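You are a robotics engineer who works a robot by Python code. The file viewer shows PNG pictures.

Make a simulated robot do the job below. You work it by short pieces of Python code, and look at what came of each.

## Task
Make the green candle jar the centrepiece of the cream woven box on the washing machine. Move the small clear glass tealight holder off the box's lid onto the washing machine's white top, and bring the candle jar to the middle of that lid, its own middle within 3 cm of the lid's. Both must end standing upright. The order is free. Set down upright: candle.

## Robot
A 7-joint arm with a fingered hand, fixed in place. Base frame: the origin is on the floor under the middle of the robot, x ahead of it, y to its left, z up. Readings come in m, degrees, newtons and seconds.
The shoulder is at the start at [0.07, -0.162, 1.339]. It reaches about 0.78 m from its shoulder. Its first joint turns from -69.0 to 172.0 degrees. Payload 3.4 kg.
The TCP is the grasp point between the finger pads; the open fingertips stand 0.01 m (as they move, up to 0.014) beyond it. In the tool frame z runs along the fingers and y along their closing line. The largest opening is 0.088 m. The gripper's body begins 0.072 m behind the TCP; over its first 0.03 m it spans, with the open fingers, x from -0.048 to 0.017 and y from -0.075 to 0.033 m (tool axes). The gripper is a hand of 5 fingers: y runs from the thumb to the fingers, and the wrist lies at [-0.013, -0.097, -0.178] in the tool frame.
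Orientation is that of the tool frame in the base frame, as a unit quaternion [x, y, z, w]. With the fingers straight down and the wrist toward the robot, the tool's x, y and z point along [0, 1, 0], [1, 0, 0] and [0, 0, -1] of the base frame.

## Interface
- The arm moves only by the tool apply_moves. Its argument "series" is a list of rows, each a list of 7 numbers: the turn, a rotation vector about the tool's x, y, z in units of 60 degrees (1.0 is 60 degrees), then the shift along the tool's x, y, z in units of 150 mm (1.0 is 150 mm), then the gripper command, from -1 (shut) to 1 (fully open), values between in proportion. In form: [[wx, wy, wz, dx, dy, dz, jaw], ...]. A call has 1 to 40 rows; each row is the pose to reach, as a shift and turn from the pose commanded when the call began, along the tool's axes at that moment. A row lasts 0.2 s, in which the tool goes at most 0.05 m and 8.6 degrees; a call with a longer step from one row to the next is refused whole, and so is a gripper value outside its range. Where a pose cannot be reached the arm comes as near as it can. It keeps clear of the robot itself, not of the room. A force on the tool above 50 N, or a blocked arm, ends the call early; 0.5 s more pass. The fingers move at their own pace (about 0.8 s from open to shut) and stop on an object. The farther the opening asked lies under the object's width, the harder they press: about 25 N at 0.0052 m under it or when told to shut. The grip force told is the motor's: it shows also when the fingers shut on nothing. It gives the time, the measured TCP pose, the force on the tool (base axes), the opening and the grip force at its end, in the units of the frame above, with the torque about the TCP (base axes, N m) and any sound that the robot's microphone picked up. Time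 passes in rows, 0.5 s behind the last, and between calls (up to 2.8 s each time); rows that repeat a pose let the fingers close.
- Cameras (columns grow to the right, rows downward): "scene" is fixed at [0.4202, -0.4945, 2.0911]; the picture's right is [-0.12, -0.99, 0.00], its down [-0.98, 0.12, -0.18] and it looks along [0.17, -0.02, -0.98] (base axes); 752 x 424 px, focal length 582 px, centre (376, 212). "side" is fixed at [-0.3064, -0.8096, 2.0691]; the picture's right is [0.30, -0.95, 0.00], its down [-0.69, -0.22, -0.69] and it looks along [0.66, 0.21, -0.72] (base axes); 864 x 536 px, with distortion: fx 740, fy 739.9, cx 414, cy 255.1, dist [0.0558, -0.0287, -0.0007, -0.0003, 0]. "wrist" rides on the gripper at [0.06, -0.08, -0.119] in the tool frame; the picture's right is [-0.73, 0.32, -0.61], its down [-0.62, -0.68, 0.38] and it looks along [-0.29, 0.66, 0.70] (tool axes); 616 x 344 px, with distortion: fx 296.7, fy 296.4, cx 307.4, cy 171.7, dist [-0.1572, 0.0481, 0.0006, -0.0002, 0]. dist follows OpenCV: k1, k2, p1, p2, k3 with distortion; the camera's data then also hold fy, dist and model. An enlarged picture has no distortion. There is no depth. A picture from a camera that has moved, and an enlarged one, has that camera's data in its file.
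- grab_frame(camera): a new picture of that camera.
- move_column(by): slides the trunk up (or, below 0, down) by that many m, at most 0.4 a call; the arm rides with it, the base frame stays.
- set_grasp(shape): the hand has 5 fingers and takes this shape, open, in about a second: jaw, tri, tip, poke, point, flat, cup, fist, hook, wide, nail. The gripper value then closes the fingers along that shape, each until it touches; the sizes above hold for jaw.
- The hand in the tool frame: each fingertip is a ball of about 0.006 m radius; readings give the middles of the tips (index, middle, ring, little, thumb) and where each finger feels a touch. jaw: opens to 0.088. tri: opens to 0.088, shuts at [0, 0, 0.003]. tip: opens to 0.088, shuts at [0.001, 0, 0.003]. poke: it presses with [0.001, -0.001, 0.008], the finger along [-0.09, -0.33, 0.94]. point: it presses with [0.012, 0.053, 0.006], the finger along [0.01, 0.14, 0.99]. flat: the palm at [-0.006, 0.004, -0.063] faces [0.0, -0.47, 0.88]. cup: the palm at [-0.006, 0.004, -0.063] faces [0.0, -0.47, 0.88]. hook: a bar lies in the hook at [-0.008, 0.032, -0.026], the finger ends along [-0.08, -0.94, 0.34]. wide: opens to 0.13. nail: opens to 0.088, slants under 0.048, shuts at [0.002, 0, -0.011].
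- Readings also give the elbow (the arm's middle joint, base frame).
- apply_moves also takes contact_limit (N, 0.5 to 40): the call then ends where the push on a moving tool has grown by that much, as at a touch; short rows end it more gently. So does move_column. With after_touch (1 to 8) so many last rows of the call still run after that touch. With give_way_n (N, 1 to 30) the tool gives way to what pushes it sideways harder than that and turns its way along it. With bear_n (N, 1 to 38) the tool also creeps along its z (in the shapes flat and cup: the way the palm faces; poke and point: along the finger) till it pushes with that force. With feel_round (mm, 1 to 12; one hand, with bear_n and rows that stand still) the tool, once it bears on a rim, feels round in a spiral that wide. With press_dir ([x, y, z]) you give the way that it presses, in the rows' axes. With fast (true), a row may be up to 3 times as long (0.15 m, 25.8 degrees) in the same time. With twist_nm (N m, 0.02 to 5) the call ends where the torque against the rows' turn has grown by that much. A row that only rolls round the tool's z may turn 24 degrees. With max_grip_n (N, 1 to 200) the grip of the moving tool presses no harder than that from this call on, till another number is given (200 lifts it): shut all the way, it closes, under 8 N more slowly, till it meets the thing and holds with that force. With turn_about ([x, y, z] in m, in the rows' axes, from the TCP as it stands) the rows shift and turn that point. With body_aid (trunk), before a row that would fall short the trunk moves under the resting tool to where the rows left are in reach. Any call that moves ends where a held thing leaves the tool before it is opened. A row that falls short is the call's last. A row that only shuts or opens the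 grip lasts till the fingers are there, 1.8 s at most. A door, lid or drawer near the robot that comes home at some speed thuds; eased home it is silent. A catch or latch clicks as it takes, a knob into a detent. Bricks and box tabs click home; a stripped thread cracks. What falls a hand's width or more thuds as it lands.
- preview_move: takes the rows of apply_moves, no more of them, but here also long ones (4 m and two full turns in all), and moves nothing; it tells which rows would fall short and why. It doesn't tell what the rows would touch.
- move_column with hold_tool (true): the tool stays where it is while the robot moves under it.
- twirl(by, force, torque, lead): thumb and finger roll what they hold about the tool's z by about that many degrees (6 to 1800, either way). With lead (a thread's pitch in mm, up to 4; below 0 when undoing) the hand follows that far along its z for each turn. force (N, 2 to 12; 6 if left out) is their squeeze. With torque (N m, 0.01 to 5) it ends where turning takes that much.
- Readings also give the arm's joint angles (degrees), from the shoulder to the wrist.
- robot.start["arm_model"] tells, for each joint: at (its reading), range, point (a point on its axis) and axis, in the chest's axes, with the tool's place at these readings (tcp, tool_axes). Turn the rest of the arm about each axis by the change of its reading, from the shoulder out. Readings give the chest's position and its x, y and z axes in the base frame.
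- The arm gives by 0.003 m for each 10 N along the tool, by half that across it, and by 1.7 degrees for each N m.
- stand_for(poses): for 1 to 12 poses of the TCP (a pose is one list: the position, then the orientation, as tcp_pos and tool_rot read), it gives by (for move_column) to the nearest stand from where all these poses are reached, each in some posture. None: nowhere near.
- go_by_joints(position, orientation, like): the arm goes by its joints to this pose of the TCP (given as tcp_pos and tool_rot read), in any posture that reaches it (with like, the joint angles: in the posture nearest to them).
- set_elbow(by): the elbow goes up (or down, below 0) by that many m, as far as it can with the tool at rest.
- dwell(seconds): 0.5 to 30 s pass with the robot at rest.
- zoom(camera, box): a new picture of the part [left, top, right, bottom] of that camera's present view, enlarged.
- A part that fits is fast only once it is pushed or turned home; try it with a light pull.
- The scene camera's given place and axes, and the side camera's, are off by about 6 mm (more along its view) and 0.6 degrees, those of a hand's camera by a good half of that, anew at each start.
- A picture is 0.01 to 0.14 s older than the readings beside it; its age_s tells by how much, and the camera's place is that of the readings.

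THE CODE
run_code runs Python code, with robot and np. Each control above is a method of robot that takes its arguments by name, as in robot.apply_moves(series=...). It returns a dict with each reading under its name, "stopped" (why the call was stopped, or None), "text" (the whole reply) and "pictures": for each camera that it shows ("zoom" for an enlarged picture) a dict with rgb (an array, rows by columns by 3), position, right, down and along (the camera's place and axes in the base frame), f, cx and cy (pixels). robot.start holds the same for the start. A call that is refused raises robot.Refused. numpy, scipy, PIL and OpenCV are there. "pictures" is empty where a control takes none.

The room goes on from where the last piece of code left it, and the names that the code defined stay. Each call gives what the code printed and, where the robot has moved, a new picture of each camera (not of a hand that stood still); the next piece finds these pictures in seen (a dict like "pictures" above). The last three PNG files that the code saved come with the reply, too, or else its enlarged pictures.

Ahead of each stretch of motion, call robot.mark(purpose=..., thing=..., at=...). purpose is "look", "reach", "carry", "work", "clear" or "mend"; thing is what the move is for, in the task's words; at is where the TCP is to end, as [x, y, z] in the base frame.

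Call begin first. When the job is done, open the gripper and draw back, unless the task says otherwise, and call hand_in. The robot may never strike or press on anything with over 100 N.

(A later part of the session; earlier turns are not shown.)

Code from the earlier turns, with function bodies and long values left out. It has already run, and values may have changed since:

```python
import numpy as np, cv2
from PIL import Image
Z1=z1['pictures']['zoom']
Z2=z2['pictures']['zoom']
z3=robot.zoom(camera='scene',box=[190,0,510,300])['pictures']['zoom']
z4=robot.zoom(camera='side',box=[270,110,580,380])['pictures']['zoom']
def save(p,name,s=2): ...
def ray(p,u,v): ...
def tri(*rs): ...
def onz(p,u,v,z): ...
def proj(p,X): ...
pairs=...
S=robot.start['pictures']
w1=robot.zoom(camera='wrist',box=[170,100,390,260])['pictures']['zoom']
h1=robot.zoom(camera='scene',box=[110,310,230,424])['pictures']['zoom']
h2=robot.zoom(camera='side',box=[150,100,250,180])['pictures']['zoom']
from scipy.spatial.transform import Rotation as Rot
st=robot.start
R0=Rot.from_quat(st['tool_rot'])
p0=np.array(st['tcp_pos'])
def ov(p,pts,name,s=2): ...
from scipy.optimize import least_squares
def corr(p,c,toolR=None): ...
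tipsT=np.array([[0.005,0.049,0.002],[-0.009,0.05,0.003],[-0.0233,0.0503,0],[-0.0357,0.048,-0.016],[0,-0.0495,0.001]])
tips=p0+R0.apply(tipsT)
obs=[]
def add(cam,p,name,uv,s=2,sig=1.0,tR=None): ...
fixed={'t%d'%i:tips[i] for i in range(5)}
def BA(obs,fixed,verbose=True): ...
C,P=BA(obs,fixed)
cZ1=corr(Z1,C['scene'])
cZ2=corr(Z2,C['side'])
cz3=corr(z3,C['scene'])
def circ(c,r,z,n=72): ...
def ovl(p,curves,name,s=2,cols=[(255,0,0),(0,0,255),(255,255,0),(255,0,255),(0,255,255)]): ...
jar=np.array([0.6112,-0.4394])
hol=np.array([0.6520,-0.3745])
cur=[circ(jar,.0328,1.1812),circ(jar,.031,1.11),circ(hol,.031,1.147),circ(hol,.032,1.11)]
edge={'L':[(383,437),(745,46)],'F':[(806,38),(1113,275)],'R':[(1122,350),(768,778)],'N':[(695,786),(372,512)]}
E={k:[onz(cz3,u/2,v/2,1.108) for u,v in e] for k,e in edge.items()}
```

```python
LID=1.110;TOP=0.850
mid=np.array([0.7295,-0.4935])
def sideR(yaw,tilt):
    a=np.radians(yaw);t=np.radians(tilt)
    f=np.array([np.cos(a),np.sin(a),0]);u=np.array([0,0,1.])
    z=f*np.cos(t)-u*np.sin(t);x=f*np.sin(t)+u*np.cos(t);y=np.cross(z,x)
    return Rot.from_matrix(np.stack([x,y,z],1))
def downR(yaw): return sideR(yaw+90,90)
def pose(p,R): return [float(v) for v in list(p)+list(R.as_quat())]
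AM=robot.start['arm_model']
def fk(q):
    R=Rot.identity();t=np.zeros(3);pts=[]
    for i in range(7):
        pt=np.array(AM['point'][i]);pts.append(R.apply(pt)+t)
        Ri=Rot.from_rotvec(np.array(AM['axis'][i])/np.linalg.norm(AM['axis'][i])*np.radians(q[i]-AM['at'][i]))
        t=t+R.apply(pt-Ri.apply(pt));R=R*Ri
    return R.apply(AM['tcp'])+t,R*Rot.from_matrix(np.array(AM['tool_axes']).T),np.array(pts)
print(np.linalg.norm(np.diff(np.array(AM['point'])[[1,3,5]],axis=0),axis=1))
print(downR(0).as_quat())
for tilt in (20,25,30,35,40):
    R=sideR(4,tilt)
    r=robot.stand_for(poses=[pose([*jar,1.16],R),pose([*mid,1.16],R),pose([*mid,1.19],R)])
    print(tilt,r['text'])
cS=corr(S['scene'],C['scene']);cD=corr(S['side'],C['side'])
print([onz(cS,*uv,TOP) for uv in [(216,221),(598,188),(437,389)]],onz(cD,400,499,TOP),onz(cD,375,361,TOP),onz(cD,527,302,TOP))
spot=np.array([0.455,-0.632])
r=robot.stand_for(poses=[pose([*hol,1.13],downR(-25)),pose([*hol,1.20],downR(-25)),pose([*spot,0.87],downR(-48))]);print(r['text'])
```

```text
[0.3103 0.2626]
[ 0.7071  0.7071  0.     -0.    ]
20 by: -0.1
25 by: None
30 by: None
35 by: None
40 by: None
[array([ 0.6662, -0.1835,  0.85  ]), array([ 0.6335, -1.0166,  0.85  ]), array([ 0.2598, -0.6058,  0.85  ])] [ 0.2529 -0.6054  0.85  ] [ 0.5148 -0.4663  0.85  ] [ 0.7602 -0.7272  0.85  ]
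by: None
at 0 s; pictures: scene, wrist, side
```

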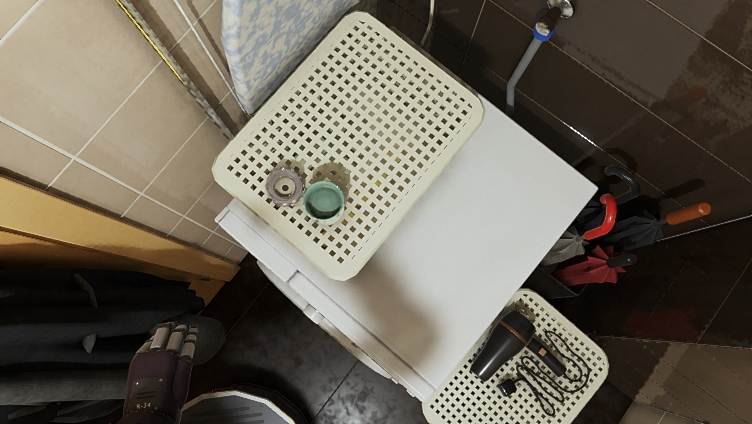

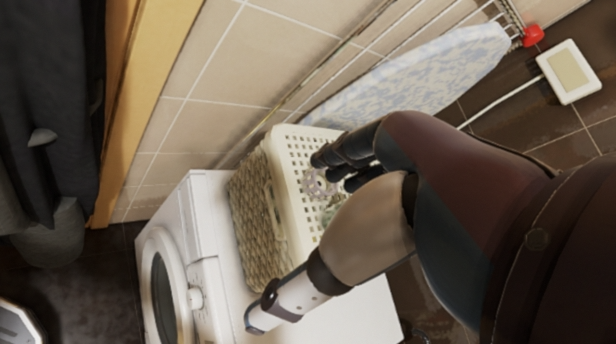

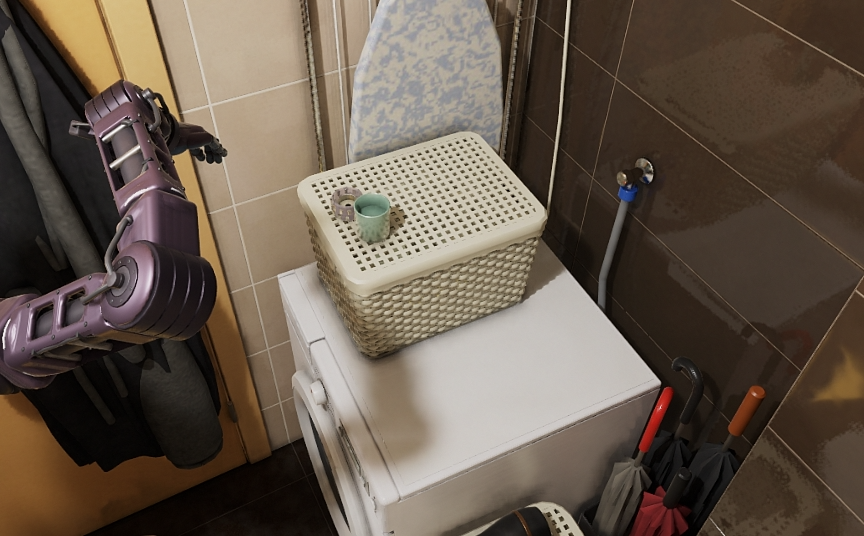

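```python
from scipy.spatial.transform import Slerp
def torows(poses,pb,Rb):
    rows=[]
    for p,R,j in poses:
        w=(Rb.inv()*R).as_rotvec()/np.radians(60);d=Rb.inv().apply(np.array(p)-pb)/0.15
        rows.append([float(v) for v in list(w)+list(d)+[j]])
    return rows
for tilt in (15,20,25,30):
    R=sideR(3,tilt)
    r=robot.preview_move(series=torows([([0.50,-0.42,1.24],R,1),([*jar,1.16],R,1),([*jar,1.19],R,1),([*mid,1.19],R,1),([*mid,1.16],R,1)],p0,R0))
    print(tilt,r['text'])
for nm,ps in dict(h=[pose([*hol,1.13],downR(-20))],h2=[pose([*hol,1.13],downR(-20)),pose([*hol,1.19],downR(-20))],s=[pose([*spot,0.87],downR(-48))],s2=[pose([0.42,-0.60,0.87],downR(-48))]).items():
    print(nm,robot.stand_for(poses=ps)['text'])
for tilt in (15,18,20,22,25):
  for yaw in (-5,0,3,8):
    R=sideR(yaw,tilt)
    print(tilt,yaw,robot.stand_for(poses=[pose([*mid,1.16],R),pose([*mid,1.185],R)])['text'])
```

```text
15 every row is in reach
fingertips at the last pose, as now bent (base frame): [[0.735, -0.54, 1.163], [0.732, -0.541, 1.149], [0.726, -0.542, 1.137], [0.707, -0.541, 1.128], [0.727, -0.441, 1.159]]
20 every row is in reach
fingertips at the last pose, as now bent (base frame): [[0.735, -0.54, 1.163], [0.732, -0.541, 1.149], [0.724, -0.542, 1.137], [0.704, -0.541, 1.13], [0.727, -0.441, 1.158]]
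25 every row is in reach
fingertips at the last pose, as now bent (base frame): [[0.736, -0.54, 1.162], [0.731, -0.541, 1.149], [0.722, -0.542, 1.138], [0.702, -0.541, 1.133], [0.727, -0.441, 1.158]]
30 every row is in reach
fingertips at the last pose, as now bent (base frame): [[0.736, -0.54, 1.162], [0.73, -0.541, 1.149], [0.72, -0.542, 1.139], [0.7, -0.541, 1.136], [0.727, -0.441, 1.158]]
h by: 0.0
h2 by: 0.0
s by: -0.3
s2 by: -0.3
15 -5 by: -0.1
15 0 by: -0.1
15 3 by: -0.1
15 8 by: -0.1
18 -5 by: -0.1
18 0 by: -0.1
18 3 by: -0.1
18 8 by: -0.1
20 -5 by: None
20 0 by: -0.1
20 3 by: -0.1
20 8 by: -0.1
22 -5 by: None
22 0 by: -0.1
22 3 by: -0.1
22 8 by: None
25 -5 by: None
25 0 by: None
25 3 by: None
25 8 by: None
at 0 s; pictures: scene, wrist, side
```

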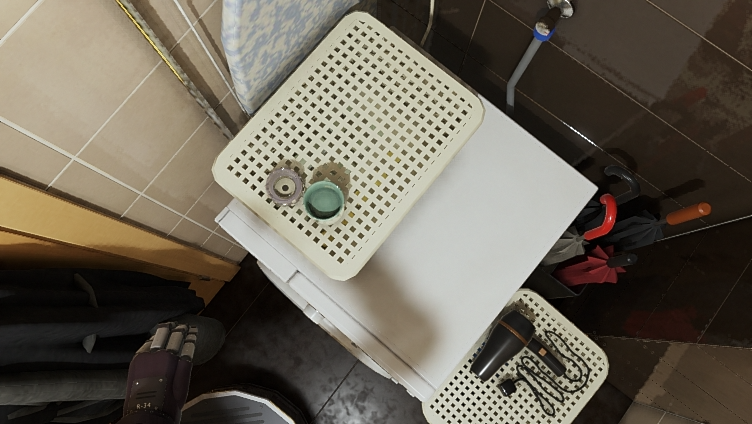

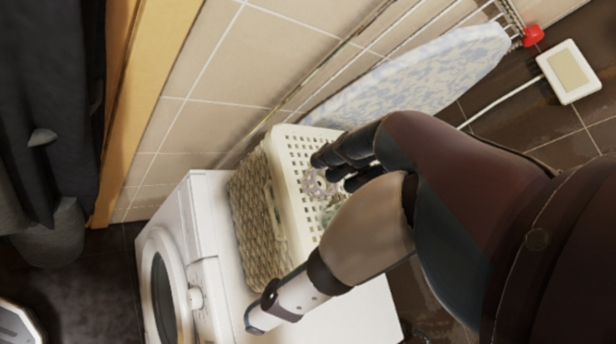

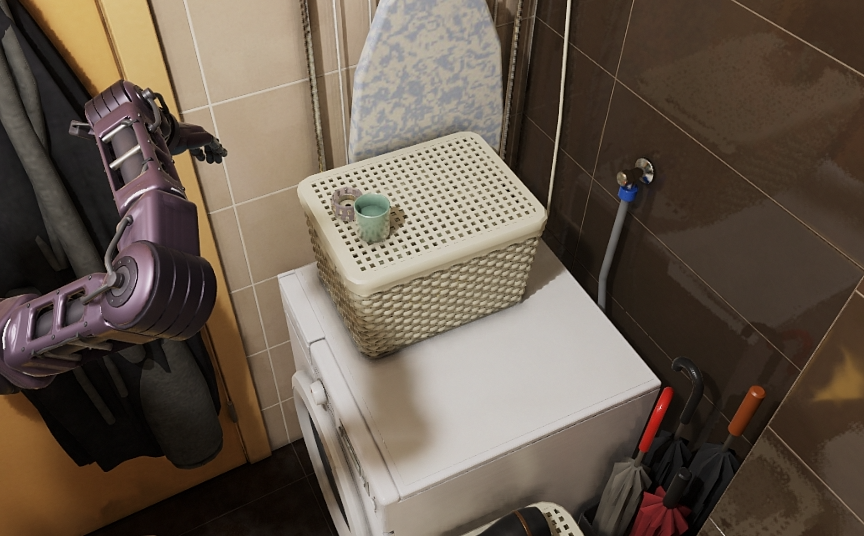

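```python
def state(r): return np.array(r['tcp_pos']),Rot.from_quat(r['tool_rot'])
def ease(n,a=0.25):
    # trapezoid speed profile
    t=np.linspace(0,1,2001);v=np.minimum(1,np.minimum(t,1-t)/a+0.05);s=np.cumsum(v);s=(s-s[0])/(s[-1]-s[0])
    return np.interp(np.arange(1,n+1)/n,t,s)
def bez(ctrl,s):
    ctrl=np.array(ctrl,float);u=np.linspace(0,1,400)
    from math import comb
    n=len(ctrl)-1
    pts=sum(comb(n,i)*((1-u)**(n-i)*u**i)[:,None]*ctrl[i] for i in range(n+1))
    L=np.r_[0,np.cumsum(np.linalg.norm(np.diff(pts,axis=0),axis=1))];L/=L[-1]
    return np.stack([np.interp(s,L,pts[:,k]) for k in range(3)],1)
def path(ctrl,Ra,Rb,n,j0,j1=None,rs=(0,1),a=0.25):
    s=ease(n,a);ps=bez(ctrl,s);sl=Slerp([0,1],Rot.concatenate([Ra,Rb]))
    j1=j0 if j1 is None else j1
    return [(ps[i],sl(float(np.clip((s[i]-rs[0])/(rs[1]-rs[0]),0,1))),j0+(j1-j0)*s[i]) for i in range(n)]
def steps(poses,pb,Rb):
    ps=[pb]+[np.array(p[0]) for p in poses];Rs=[Rb]+[p[1] for p in poses]
    return max(np.linalg.norm(b-a) for a,b in zip(ps,ps[1:])),max(np.degrees((a.inv()*b).magnitude()) for a,b in zip(Rs,Rs[1:]))
RJ=sideR(3,25)
GJ=np.array([*jar,1.160])
pre=GJ-0.075*RJ.apply([0,0,1])
pl=p0+[0,0,-0.1]
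ps=path([pl,[0.45,-0.43,1.25],pre],R0,RJ,18,1)
print(pre,steps(ps,pl,R0))
robot.mark(purpose='reach',thing='green candle jar',at=[float(v) for v in pre])
r=robot.move_column(by=-0.1);print(r['text'])
pb,Rb=state(r)
ps=path([pb,[0.45,-0.43,1.25],pre],Rb,RJ,18,1)
rows=torows(ps,pb,Rb)
pv=robot.preview_move(series=rows);print(pv['text'])
if 'every row is in reach' in pv['text']:
    r=robot.apply_moves(series=rows);print(r['text'])
```

```text
[ 0.5433 -0.443   1.1917] (np.float64(0.020053646811002225), np.float64(7.48772047432498))
time: 1.8
tcp_pos: [0.3846, -0.2472, 1.277]
tool_rot: [0.708, 0.706, 0.002, 0.0]
wrist_force: [-0.3, -0.5, 0.0]
wrist_torque: [-0.01, -0.04, -0.01]
width: 0.0877
grasp_force: 0.0
shape: jaw
fingertips: [[0.0052, 0.0494, 0.001], [-0.009, 0.0501, 0.0026], [-0.0236, 0.0507, 0.0002], [-0.0353, 0.048, -0.0162], [-0.0003, -0.0491, 0.0006]]
joint angles: [4.0, 121.7, 27.1, 124.2, 107.2, -67.6, 47.2]
elbow: [0.0825, -0.4178, 1.4155]
trunk travel left (down, up): [-0.725, 0.215]
chest position: [-0.0008, -0.0023, 1.2408]
chest axes: [[1.0, 0.0, 0.0001], [0.0, 1.0, 0.0019], [-0.0001, -0.0019, 1.0]]
every row is in reach
fingertips at the last pose, as now bent (base frame): [[0.55, -0.49, 1.195], [0.545, -0.492, 1.182], [0.536, -0.492, 1.171], [0.516, -0.491, 1.166], [0.541, -0.392, 1.191]]
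time: 6.5
tcp_pos: [0.5436, -0.4425, 1.1915]
tool_rot: [0.844, 0.022, 0.536, -0.015]
wrist_force: [0.0, -0.1, 0.2]
wrist_torque: [-0.03, -0.01, -0.03]
width: 0.0877
grasp_force: 0.0
shape: jaw
fingertips: [[0.0052, 0.0494, 0.001], [-0.009, 0.0501, 0.0026], [-0.0236, 0.0507, 0.0002], [-0.0353, 0.048, -0.0162], [-0.0003, -0.0491, 0.0006]]
joint angles: [44.0, 78.7, -34.2, 115.0, 21.7, -74.8, 144.3]
elbow: [0.1411, -0.4612, 1.1999]
joints allow a turn about the tool's z of: [40.0, -90.0]
trunk travel left (down, up): [-0.725, 0.215]
chest position: [-0.0001, -0.0022, 1.2388]
chest axes: [[1.0, 0.0, -0.0002], [0.0, 1.0, 0.0024], [0.0002, -0.0024, 1.0]]
at 7 s; pictures: scene, wrist, side
```

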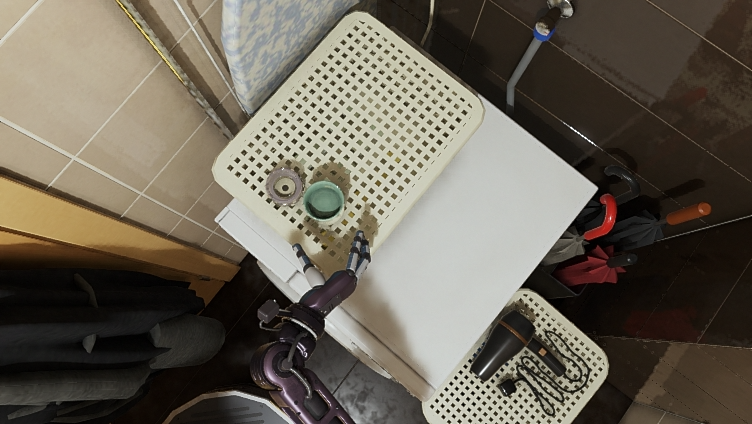

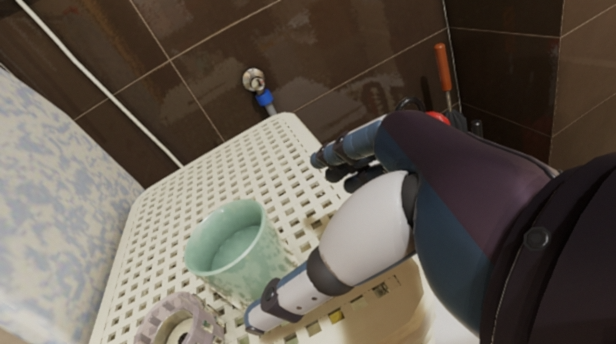

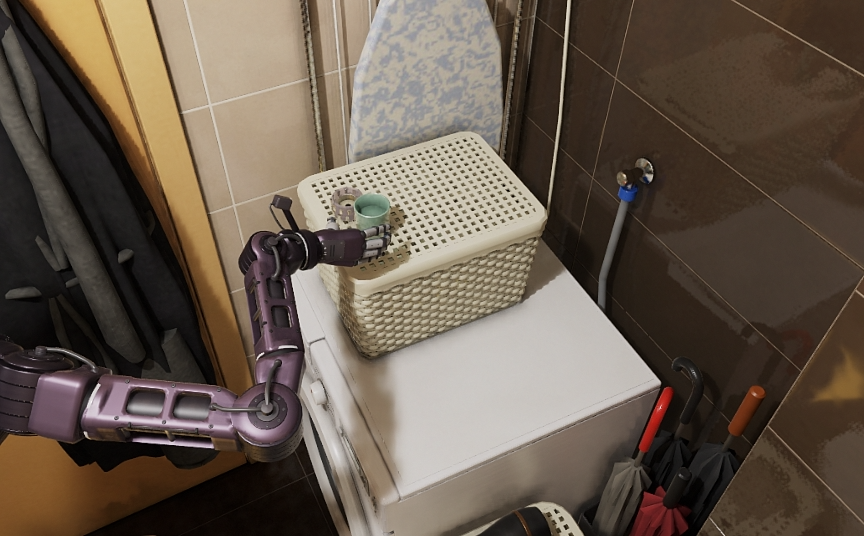

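```python
p1,R1=state(r)
w2=robot.zoom(camera='wrist',box=[90,170,400,344])['pictures']['zoom']
s2=robot.zoom(camera='scene',box=[250,160,400,300])['pictures']['zoom']
tips1=p1+R1.apply(tipsT)
tc=[circ(t,0.006,t[2],20) for t in tips1]
ovl(corr(w2,C['wrist'],R1),cur,'a.png');ovl(corr(s2,C['scene']),cur+tc,'b.png')
```

```text
at 7 s; pictures: a.png, b.png
```

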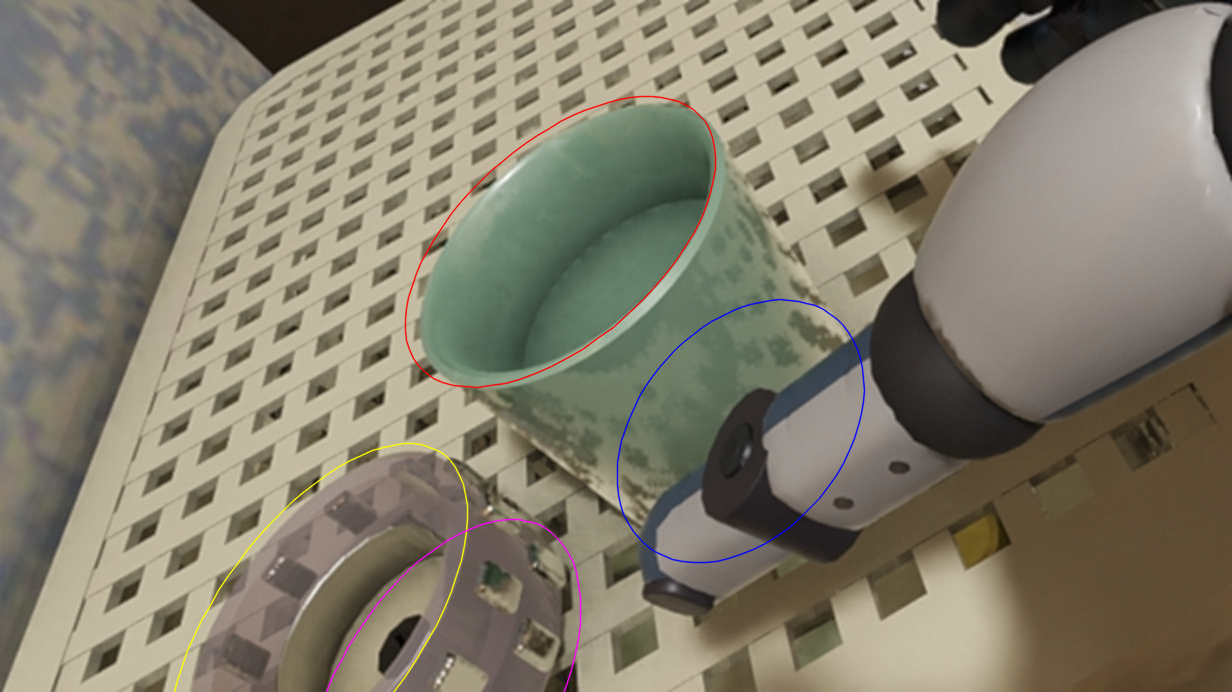

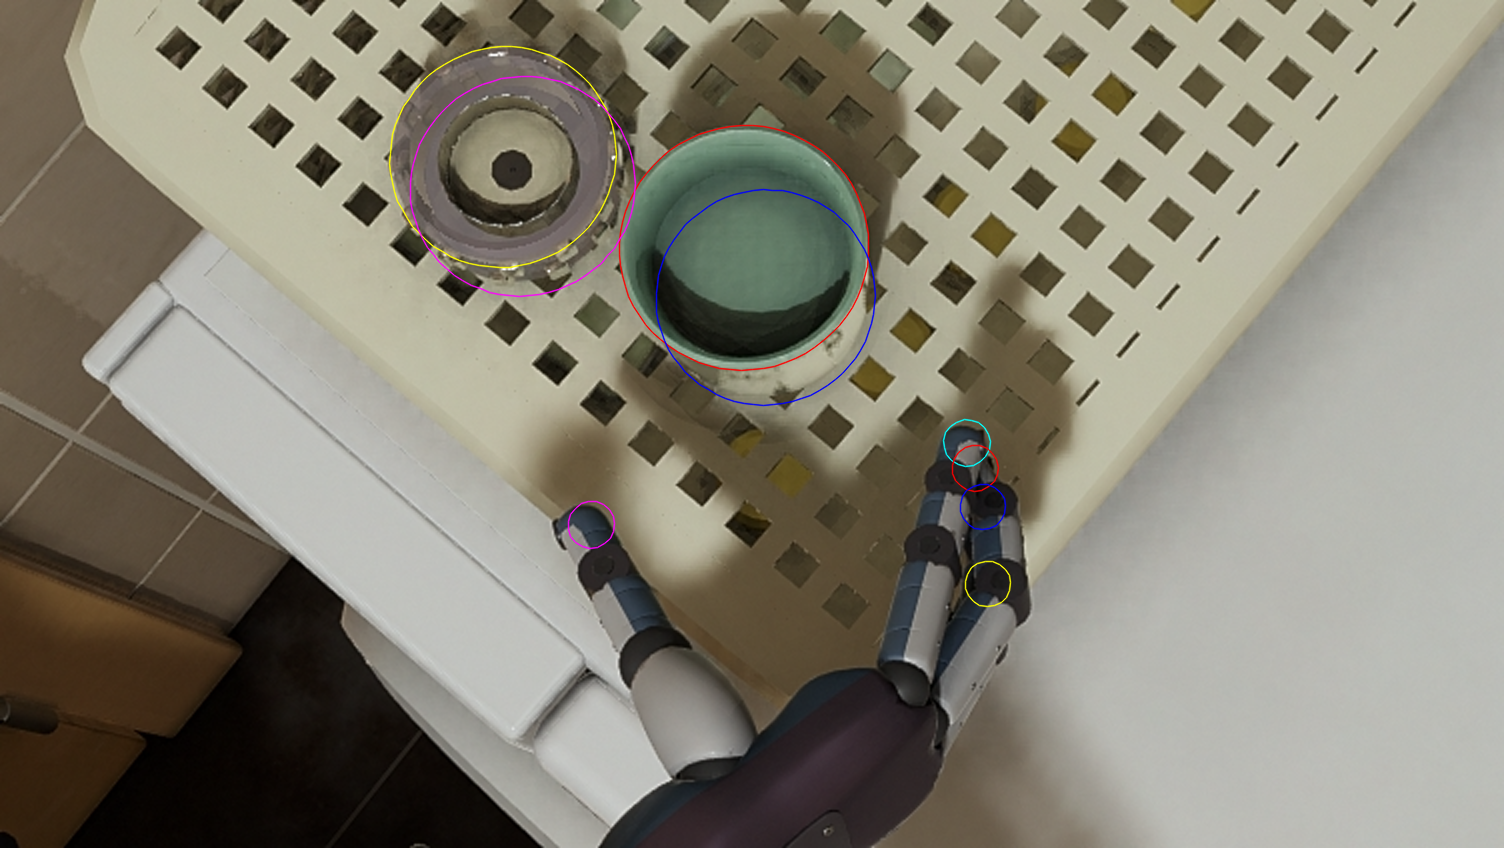

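```python
fixed.update({'u%d'%i:tips1[i] for i in range(5)})
add('scene',s2,'u4',(583,530),sig=1.5);add('scene',s2,'u0',(964,448),sig=1.5)
add('wrist',w2,'wick',(403,645),tR=R1,sig=2.5)
# rim centre in the wrist view from back-projected outline points
cw=corr(w2,C['wrist'],R1)
rim=[(421,318),(440,248),(500,180),(570,128),(650,103),(708,120),(725,172),(706,240),(640,315),(560,368),(490,388),(436,372)]
Q=np.array([onz(cw,u/2,v/2,1.1812) for u,v in rim])
f=least_squares(lambda x:np.linalg.norm(Q[:,:2]-x[:2],axis=1)-x[2],[*jar,.033]);print(f.x,f.fun)
uv=proj(cw,[*f.x[:2],1.1812])[0];add('wrist',w2,'jar rim',uv,s=1,tR=R1,sig=1)
C,P=BA(obs,fixed)
```

```text
[ 0.6073 -0.4387  0.0318] [-0.0002  0.0011 -0.0006 -0.0002 -0.0002  0.0001  0.0001  0.0008 -0.0004
 -0.0005 -0.0001  0.0002]
cost 10.304190445440966
scene [-0.0017 -0.0024  0.0019] [-0.2141 -0.1862 -0.1894]
side [-0.0031  0.0027  0.0042] [ 0.0112 -0.1609 -0.0649]
wrist [ 0.0006 -0.0002 -0.0035] [ 0.1132 -0.0103 -0.0672]
hole FL [ 0.9408 -0.5308  1.1066] [0.0021 0.0015 0.0015]
hole FR [ 0.7567 -0.7028  1.1066] [0.0017 0.0014 0.0015]
hole N11 [ 0.5622 -0.4156  1.1067] [0.0009 0.0007 0.0014]
hole NL [ 0.7071 -0.2812  1.1068] [0.0014 0.0009 0.0015]
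hole NR [ 0.5227 -0.4525  1.1067] [0.001  0.0008 0.0015]
jar rim [ 0.6128 -0.4405  1.1781] [0.0009 0.0006 0.001 ]
seam2 [ 0.6939 -0.2117  0.8477] [0.0034 0.0021 0.0057]
wash FR [ 0.6356 -1.0218  0.8437] [0.0039 0.0035 0.0071]
wash NL [ 0.6713 -0.182   0.8463] [0.0034 0.0022 0.0058]
wash seam [ 0.5392 -0.3479  0.8448] [0.0023 0.0016 0.0048]
wick [ 0.6549 -0.3747  1.1235] [0.0012 0.0007 0.0016]
at 7 s; pictures: none, as the robot has not moved
```

```python
LID=1.1067;TOP=0.846
jar=P['jar rim'][:2].copy();hol=np.array([0.6545,-0.3755]);mid=np.array([0.7318,-0.4955])
GJ=np.array([jar[0]+0.003,jar[1],1.158])
ps=path([pre,GJ],RJ,RJ,7,1)+[(GJ,RJ,1),(GJ,RJ,0.6),(GJ,RJ,-1),(GJ,RJ,-1)]
robot.mark(purpose='reach',thing='green candle jar',at=[float(v) for v in GJ])
r=robot.apply_moves(series=torows(ps,pre,RJ),max_grip_n=15);print(r['text'])
p2,R2=state(r)
s3=robot.zoom(camera='scene',box=[250,150,400,280])['pictures']['zoom']
d3=robot.zoom(camera='side',box=[300,160,440,270])['pictures']['zoom']
cur=[circ(jar,.0328,1.178),circ(hol,.031,LID+.038)]
ovl(corr(s3,C['scene']),cur,'a.png');ovl(corr(d3,C['side']),cur,'b.png')
```

```text
time: 10.4
tcp_pos: [0.6166, -0.4387, 1.1572]
tool_rot: [0.844, 0.024, 0.535, -0.014]
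wrist_force: [0.6, 1.3, 1.0]
mean force: [0.06, -0.06, -0.07]
wrist_torque: [-0.06, 0.0, -0.02]
width: 0.0581
grasp_force: 14.9
shape: jaw
fingertips: [[0.004, 0.0349, 0.004], [-0.0089, 0.0354, 0.0031], [-0.0227, 0.0329, 0.0002], [-0.0354, 0.032, -0.0102], [0.0005, -0.0353, 0.0029]]
touch: [[0.0056, 0.0315, 0.0022], [-0.0088, 0.0307, 0.0028], [-0.022, 0.0287, 0.0012], -, [0.0006, -0.0312, 0.004]]
joint angles: [50.9, 63.6, -39.7, 98.2, 13.5, -70.5, 138.2]
elbow: [0.2041, -0.4333, 1.1546]
joints allow a turn about the tool's z of: [60.0, -80.0]
trunk travel left (down, up): [-0.725, 0.215]
chest position: [0.0017, -0.0033, 1.2373]
chest axes: [[1.0, 0.0, -0.0007], [0.0, 1.0, 0.0024], [0.0007, -0.0024, 1.0]]
at 10 s; pictures: scene, wrist, side, a.png, b.png
```

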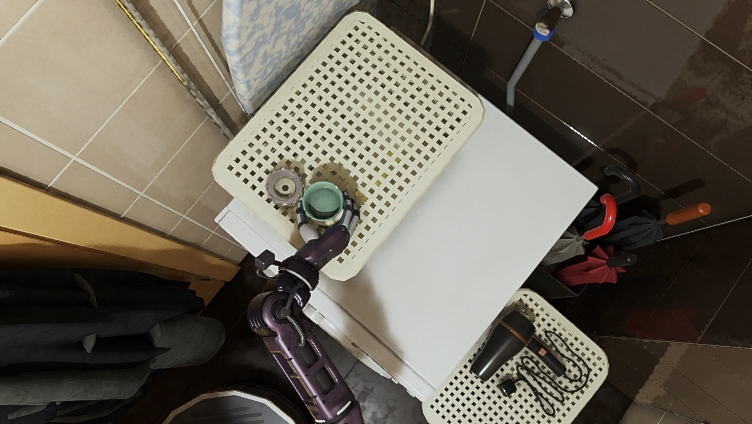

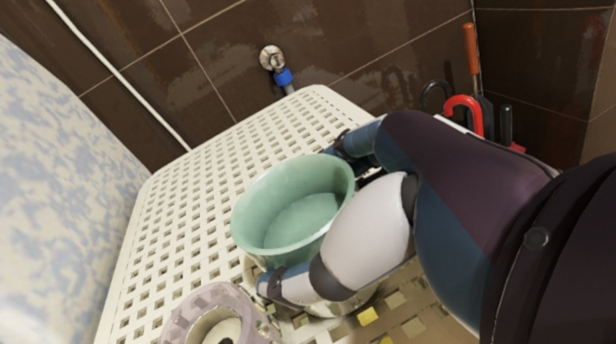

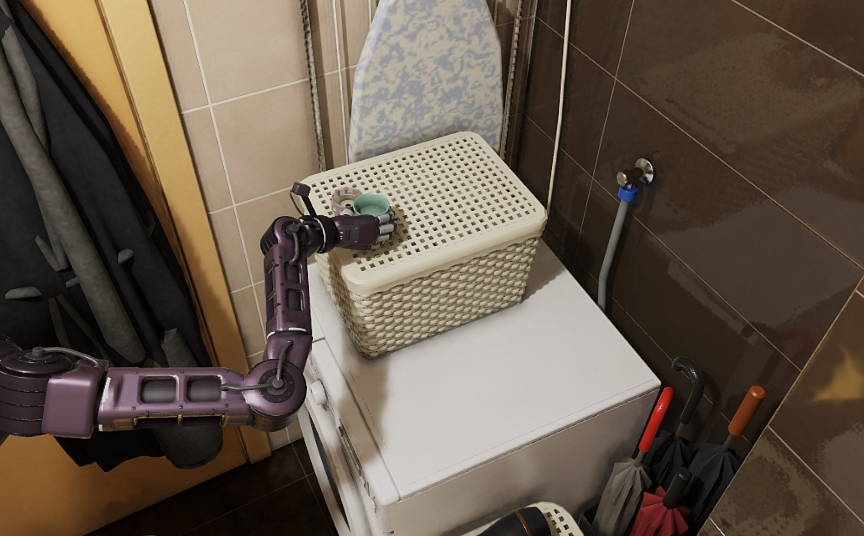

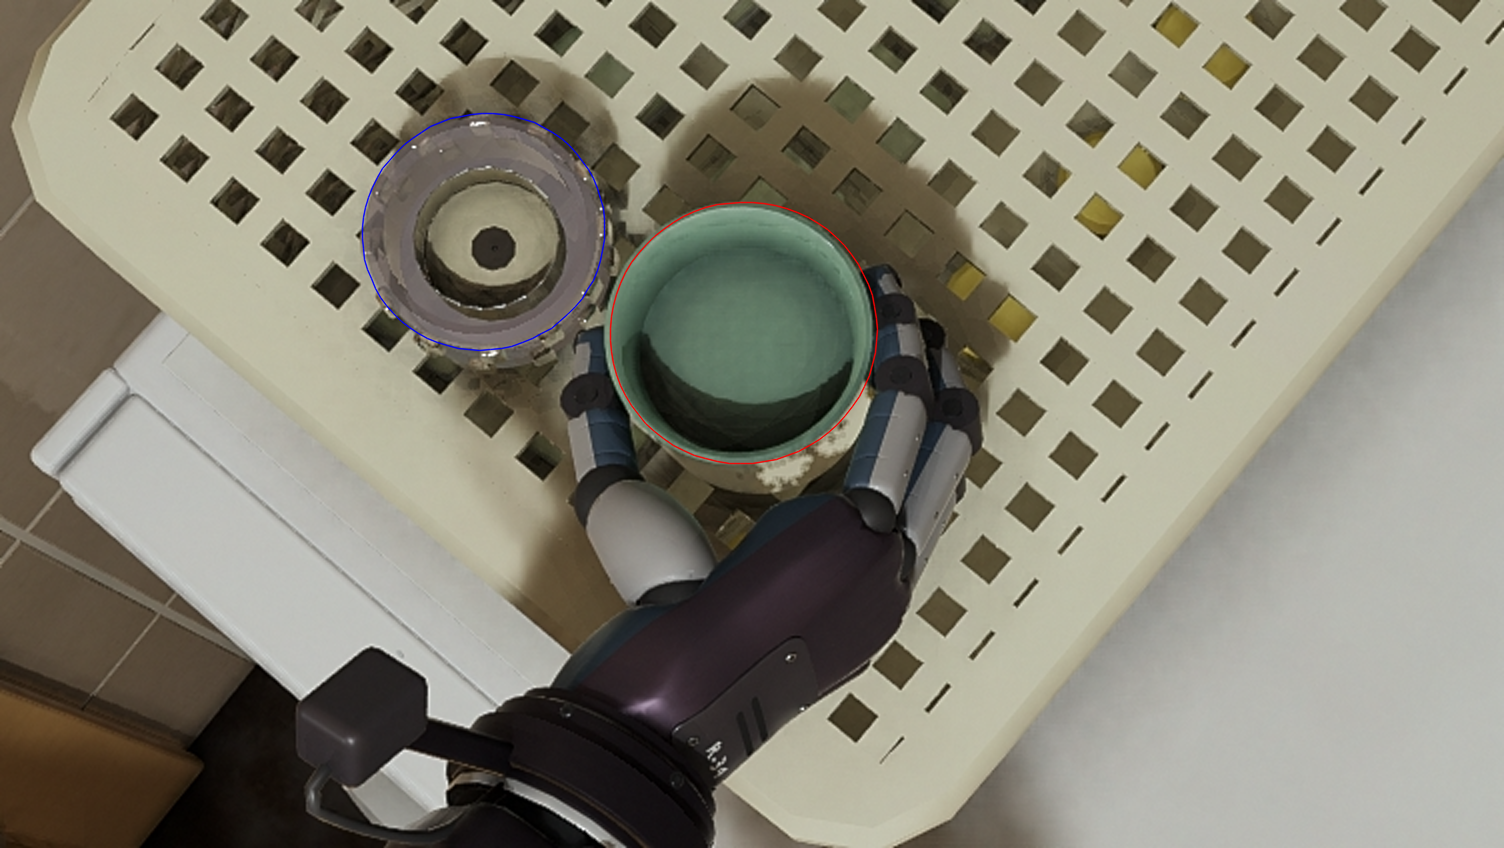

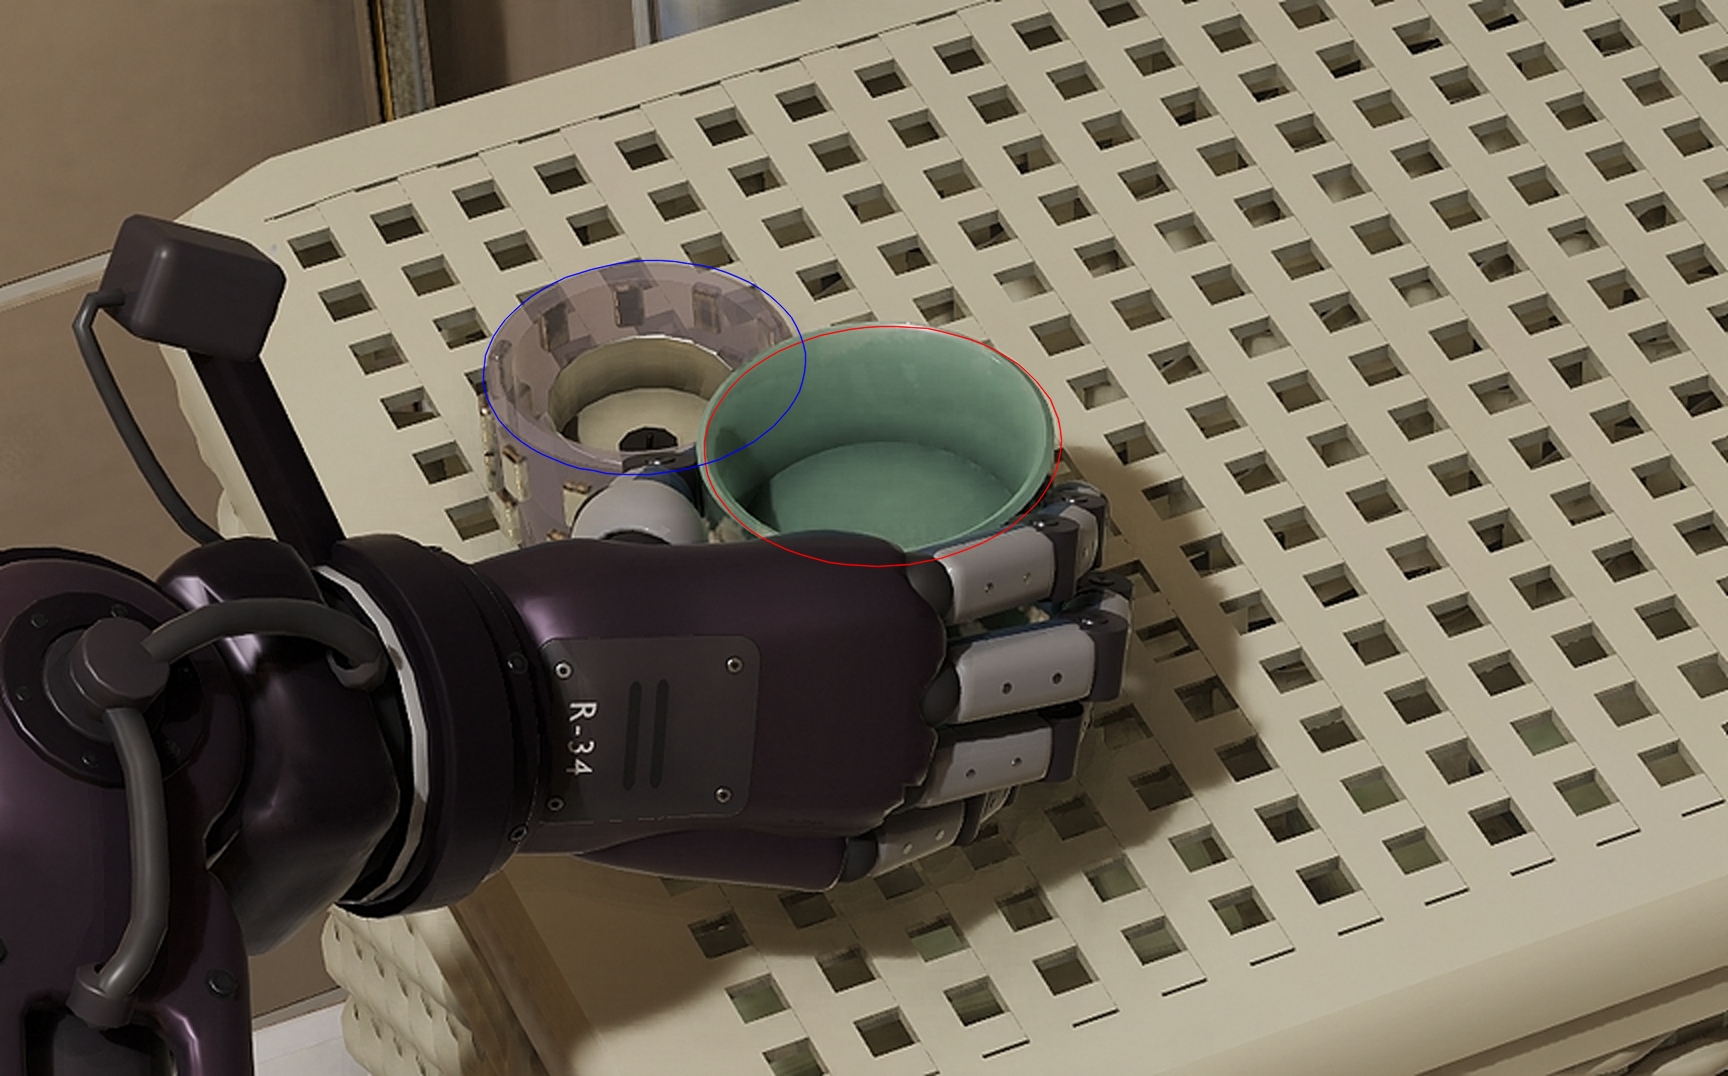

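```python
PJ=np.array([mid[0]+0.0035,mid[1]+0.0003,1.158])
ab=PJ+[0,0,0.012]
ps=path([GJ,GJ+[0,-0.002,0.05],GJ+[0.02,-0.02,0.05],PJ+[-0.01,0.003,0.05],ab],RJ,RJ,13,-1)
rows=torows(ps,GJ,RJ);print(steps(ps,GJ,RJ))
pv=robot.preview_move(series=rows);print(pv['text'])
if 'every row is in reach' in pv['text']:
    robot.mark(purpose='carry',thing='green candle jar',at=[float(v) for v in PJ])
    r=robot.apply_moves(series=rows);print(r['text'])
    p3,R3=state(r)
    s3=robot.zoom(camera='scene',box=[190,0,510,300])['pictures']['zoom']
    d3=robot.zoom(camera='side',box=[350,130,490,240])['pictures']['zoom']
    cur=[circ(mid,.0328,1.178+0.012),circ(mid,.028,LID+.012),circ(hol,.031,LID+.038)]
    ovl(corr(s3,C['scene']),cur,'a.png');ovl(corr(d3,C['side']),cur,'b.png')
```

```text
(np.float64(0.016909077991580663), np.float64(0.0))
every row is in reach
fingertips at the last pose, as now bent (base frame): [[0.743, -0.528, 1.173], [0.736, -0.529, 1.16], [0.727, -0.527, 1.149], [0.712, -0.527, 1.141], [0.736, -0.459, 1.168]]
time: 14.2
tcp_pos: [0.7353, -0.4945, 1.1691]
tool_rot: [0.844, 0.022, 0.535, -0.014]
wrist_force: [-0.2, -0.1, -0.5]
wrist_torque: [0.0, 0.04, -0.01]
width: 0.0578
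grasp_force: 14.7
shape: jaw
fingertips: [[0.004, 0.0349, 0.004], [-0.0085, 0.034, 0.0043], [-0.0227, 0.0329, 0.0002], [-0.0356, 0.0307, -0.0098], [0.0005, -0.0353, 0.0029]]
touch: [[0.0042, 0.0305, 0.0035], [-0.0084, 0.0297, 0.0036], [-0.0221, 0.0292, 0.0015], -, [-0.0004, -0.0307, 0.0032]]
joint angles: [73.0, 41.4, -42.8, 44.9, 12.8, -45.3, 117.6]
elbow: [0.3097, -0.3507, 1.1869]
joints allow a turn about the tool's z of: [30.0, -70.0]
trunk travel left (down, up): [-0.725, 0.215]
chest position: [0.0018, -0.0035, 1.237]
chest axes: [[1.0, 0.0, -0.0014], [0.0, 1.0, 0.0024], [0.0014, -0.0024, 1.0]]
at 14 s; pictures: scene, wrist, side, a.png, b.png
```

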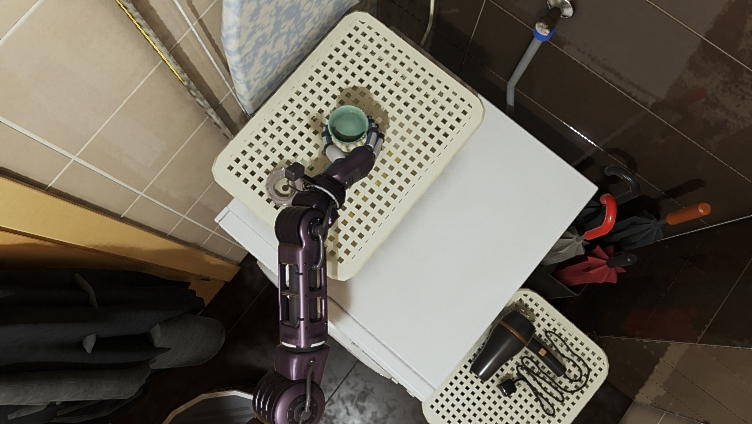

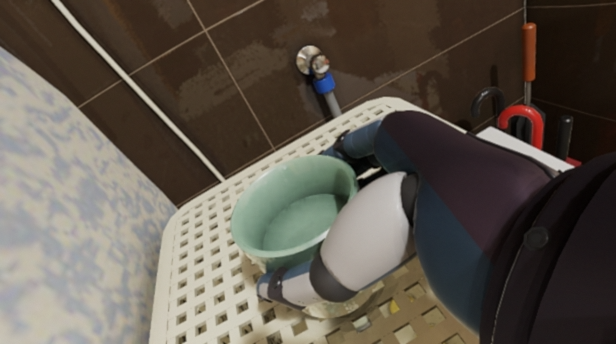

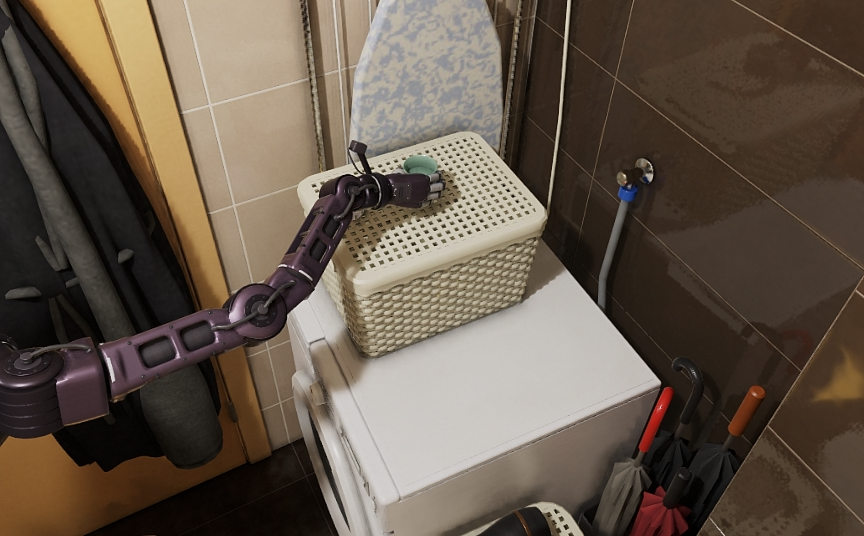

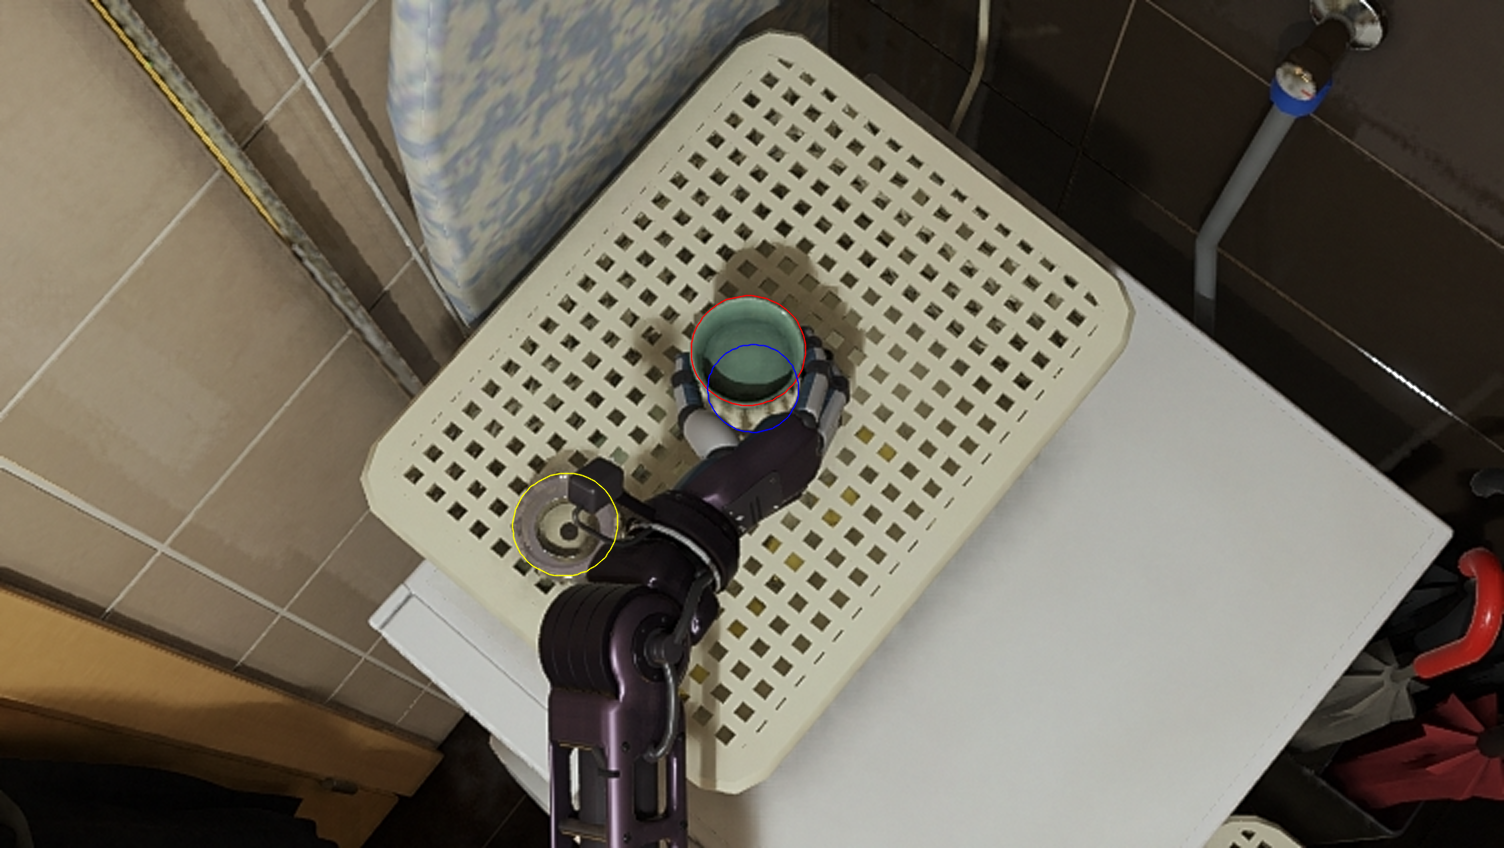

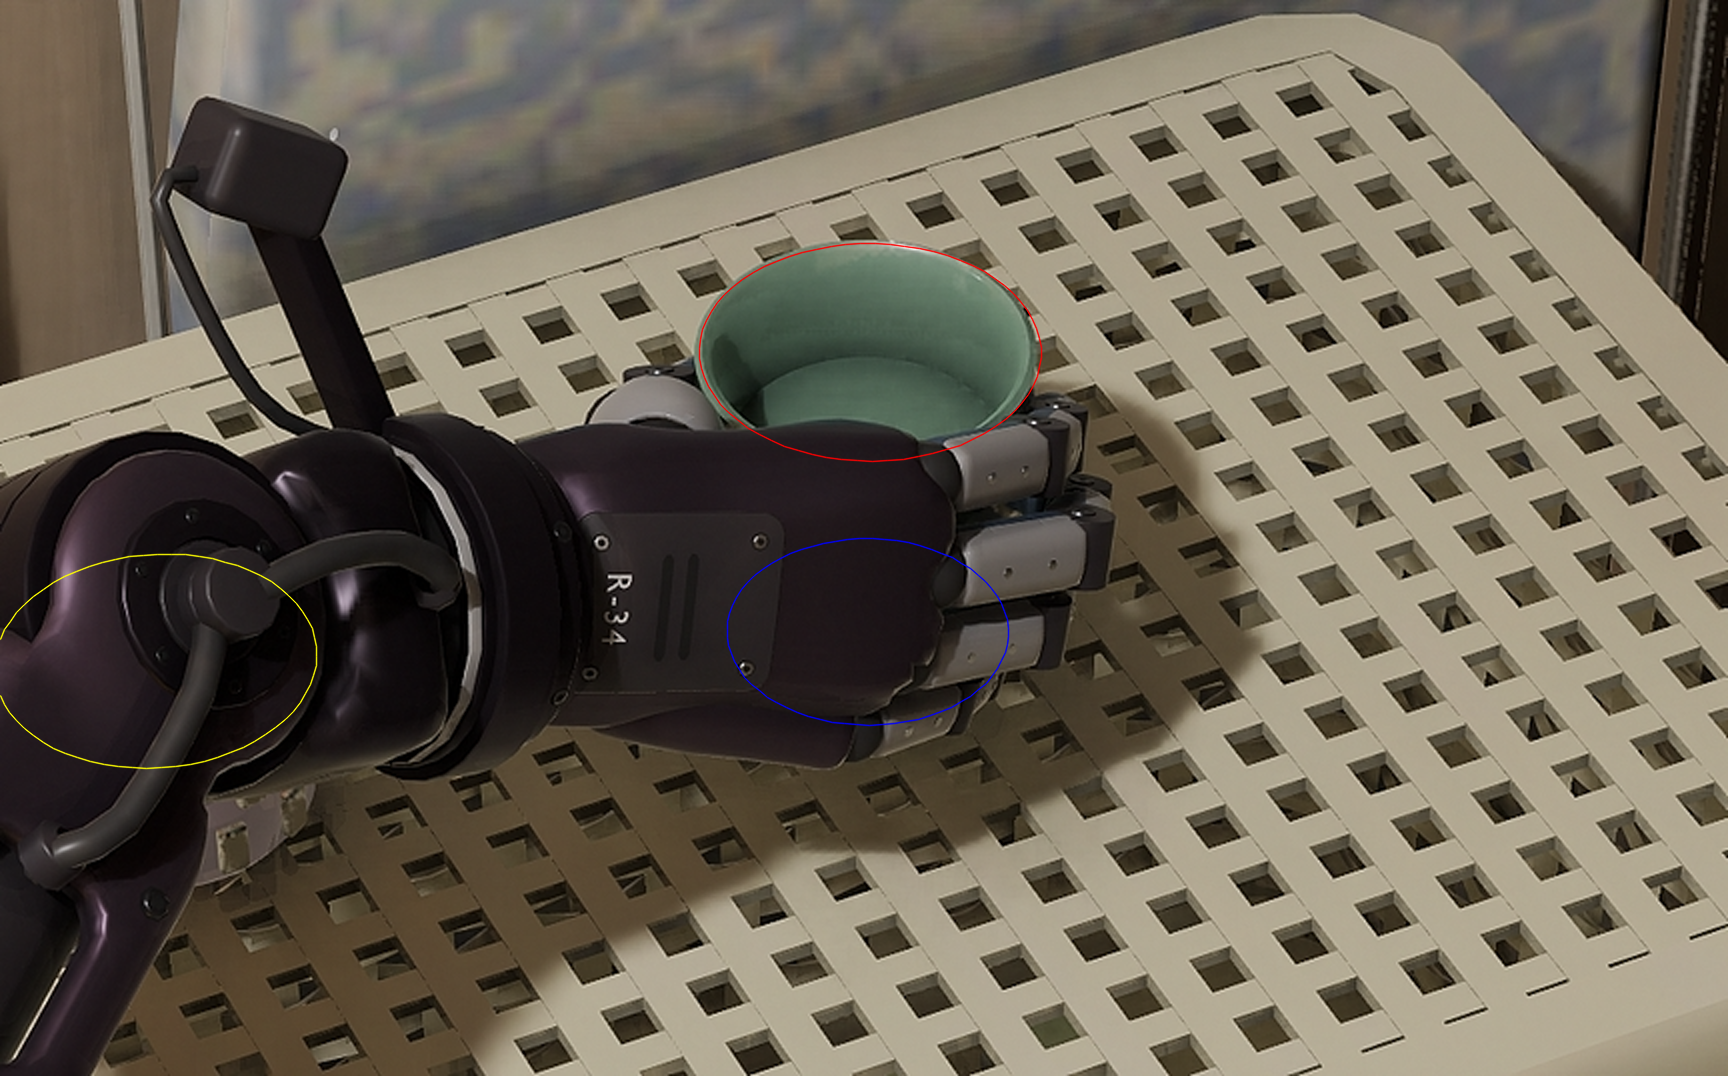

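```python
ps=[(ab-[0,0,d],RJ,-1) for d in (0.004,0.007,0.0095,0.0115,0.013,0.0145,0.016)]
r=robot.apply_moves(series=torows(ps,ab,RJ),contact_limit=2.5);print(r['text'])
```

```text
time: 16.1
tcp_pos: [0.7358, -0.494, 1.1582]
tool_rot: [0.845, 0.022, 0.535, -0.014]
wrist_force: [-1.0, 0.4, -0.6]
wrist_torque: [-0.02, 0.03, -0.01]
width: 0.0578
grasp_force: 14.5
shape: jaw
fingertips: [[0.004, 0.0349, 0.004], [-0.0085, 0.034, 0.0043], [-0.0227, 0.0329, 0.0002], [-0.0356, 0.0307, -0.0098], [0.0005, -0.0353, 0.0029]]
touch: [[0.0049, 0.0313, 0.0031], [-0.0092, 0.0311, 0.0034], [-0.0224, 0.0289, 0.0008], -, [-0.0001, -0.0308, 0.0026]]
joint angles: [71.5, 41.4, -42.4, 45.2, 11.8, -44.6, 118.7]
elbow: [0.3084, -0.3502, 1.1805]
joints allow a turn about the tool's z of: [30.0, -70.0]
trunk travel left (down, up): [-0.724, 0.216]
chest position: [0.0015, -0.0033, 1.237]
chest axes: [[1.0, 0.0, -0.0012], [0.0, 1.0, 0.0023], [0.0012, -0.0023, 1.0]]
stopped in row 7: the force on the tool changed by as much as was asked; the commanded pose now lies on the row's line, as far along as the tool got
at 16 s; pictures: scene, wrist, side
```

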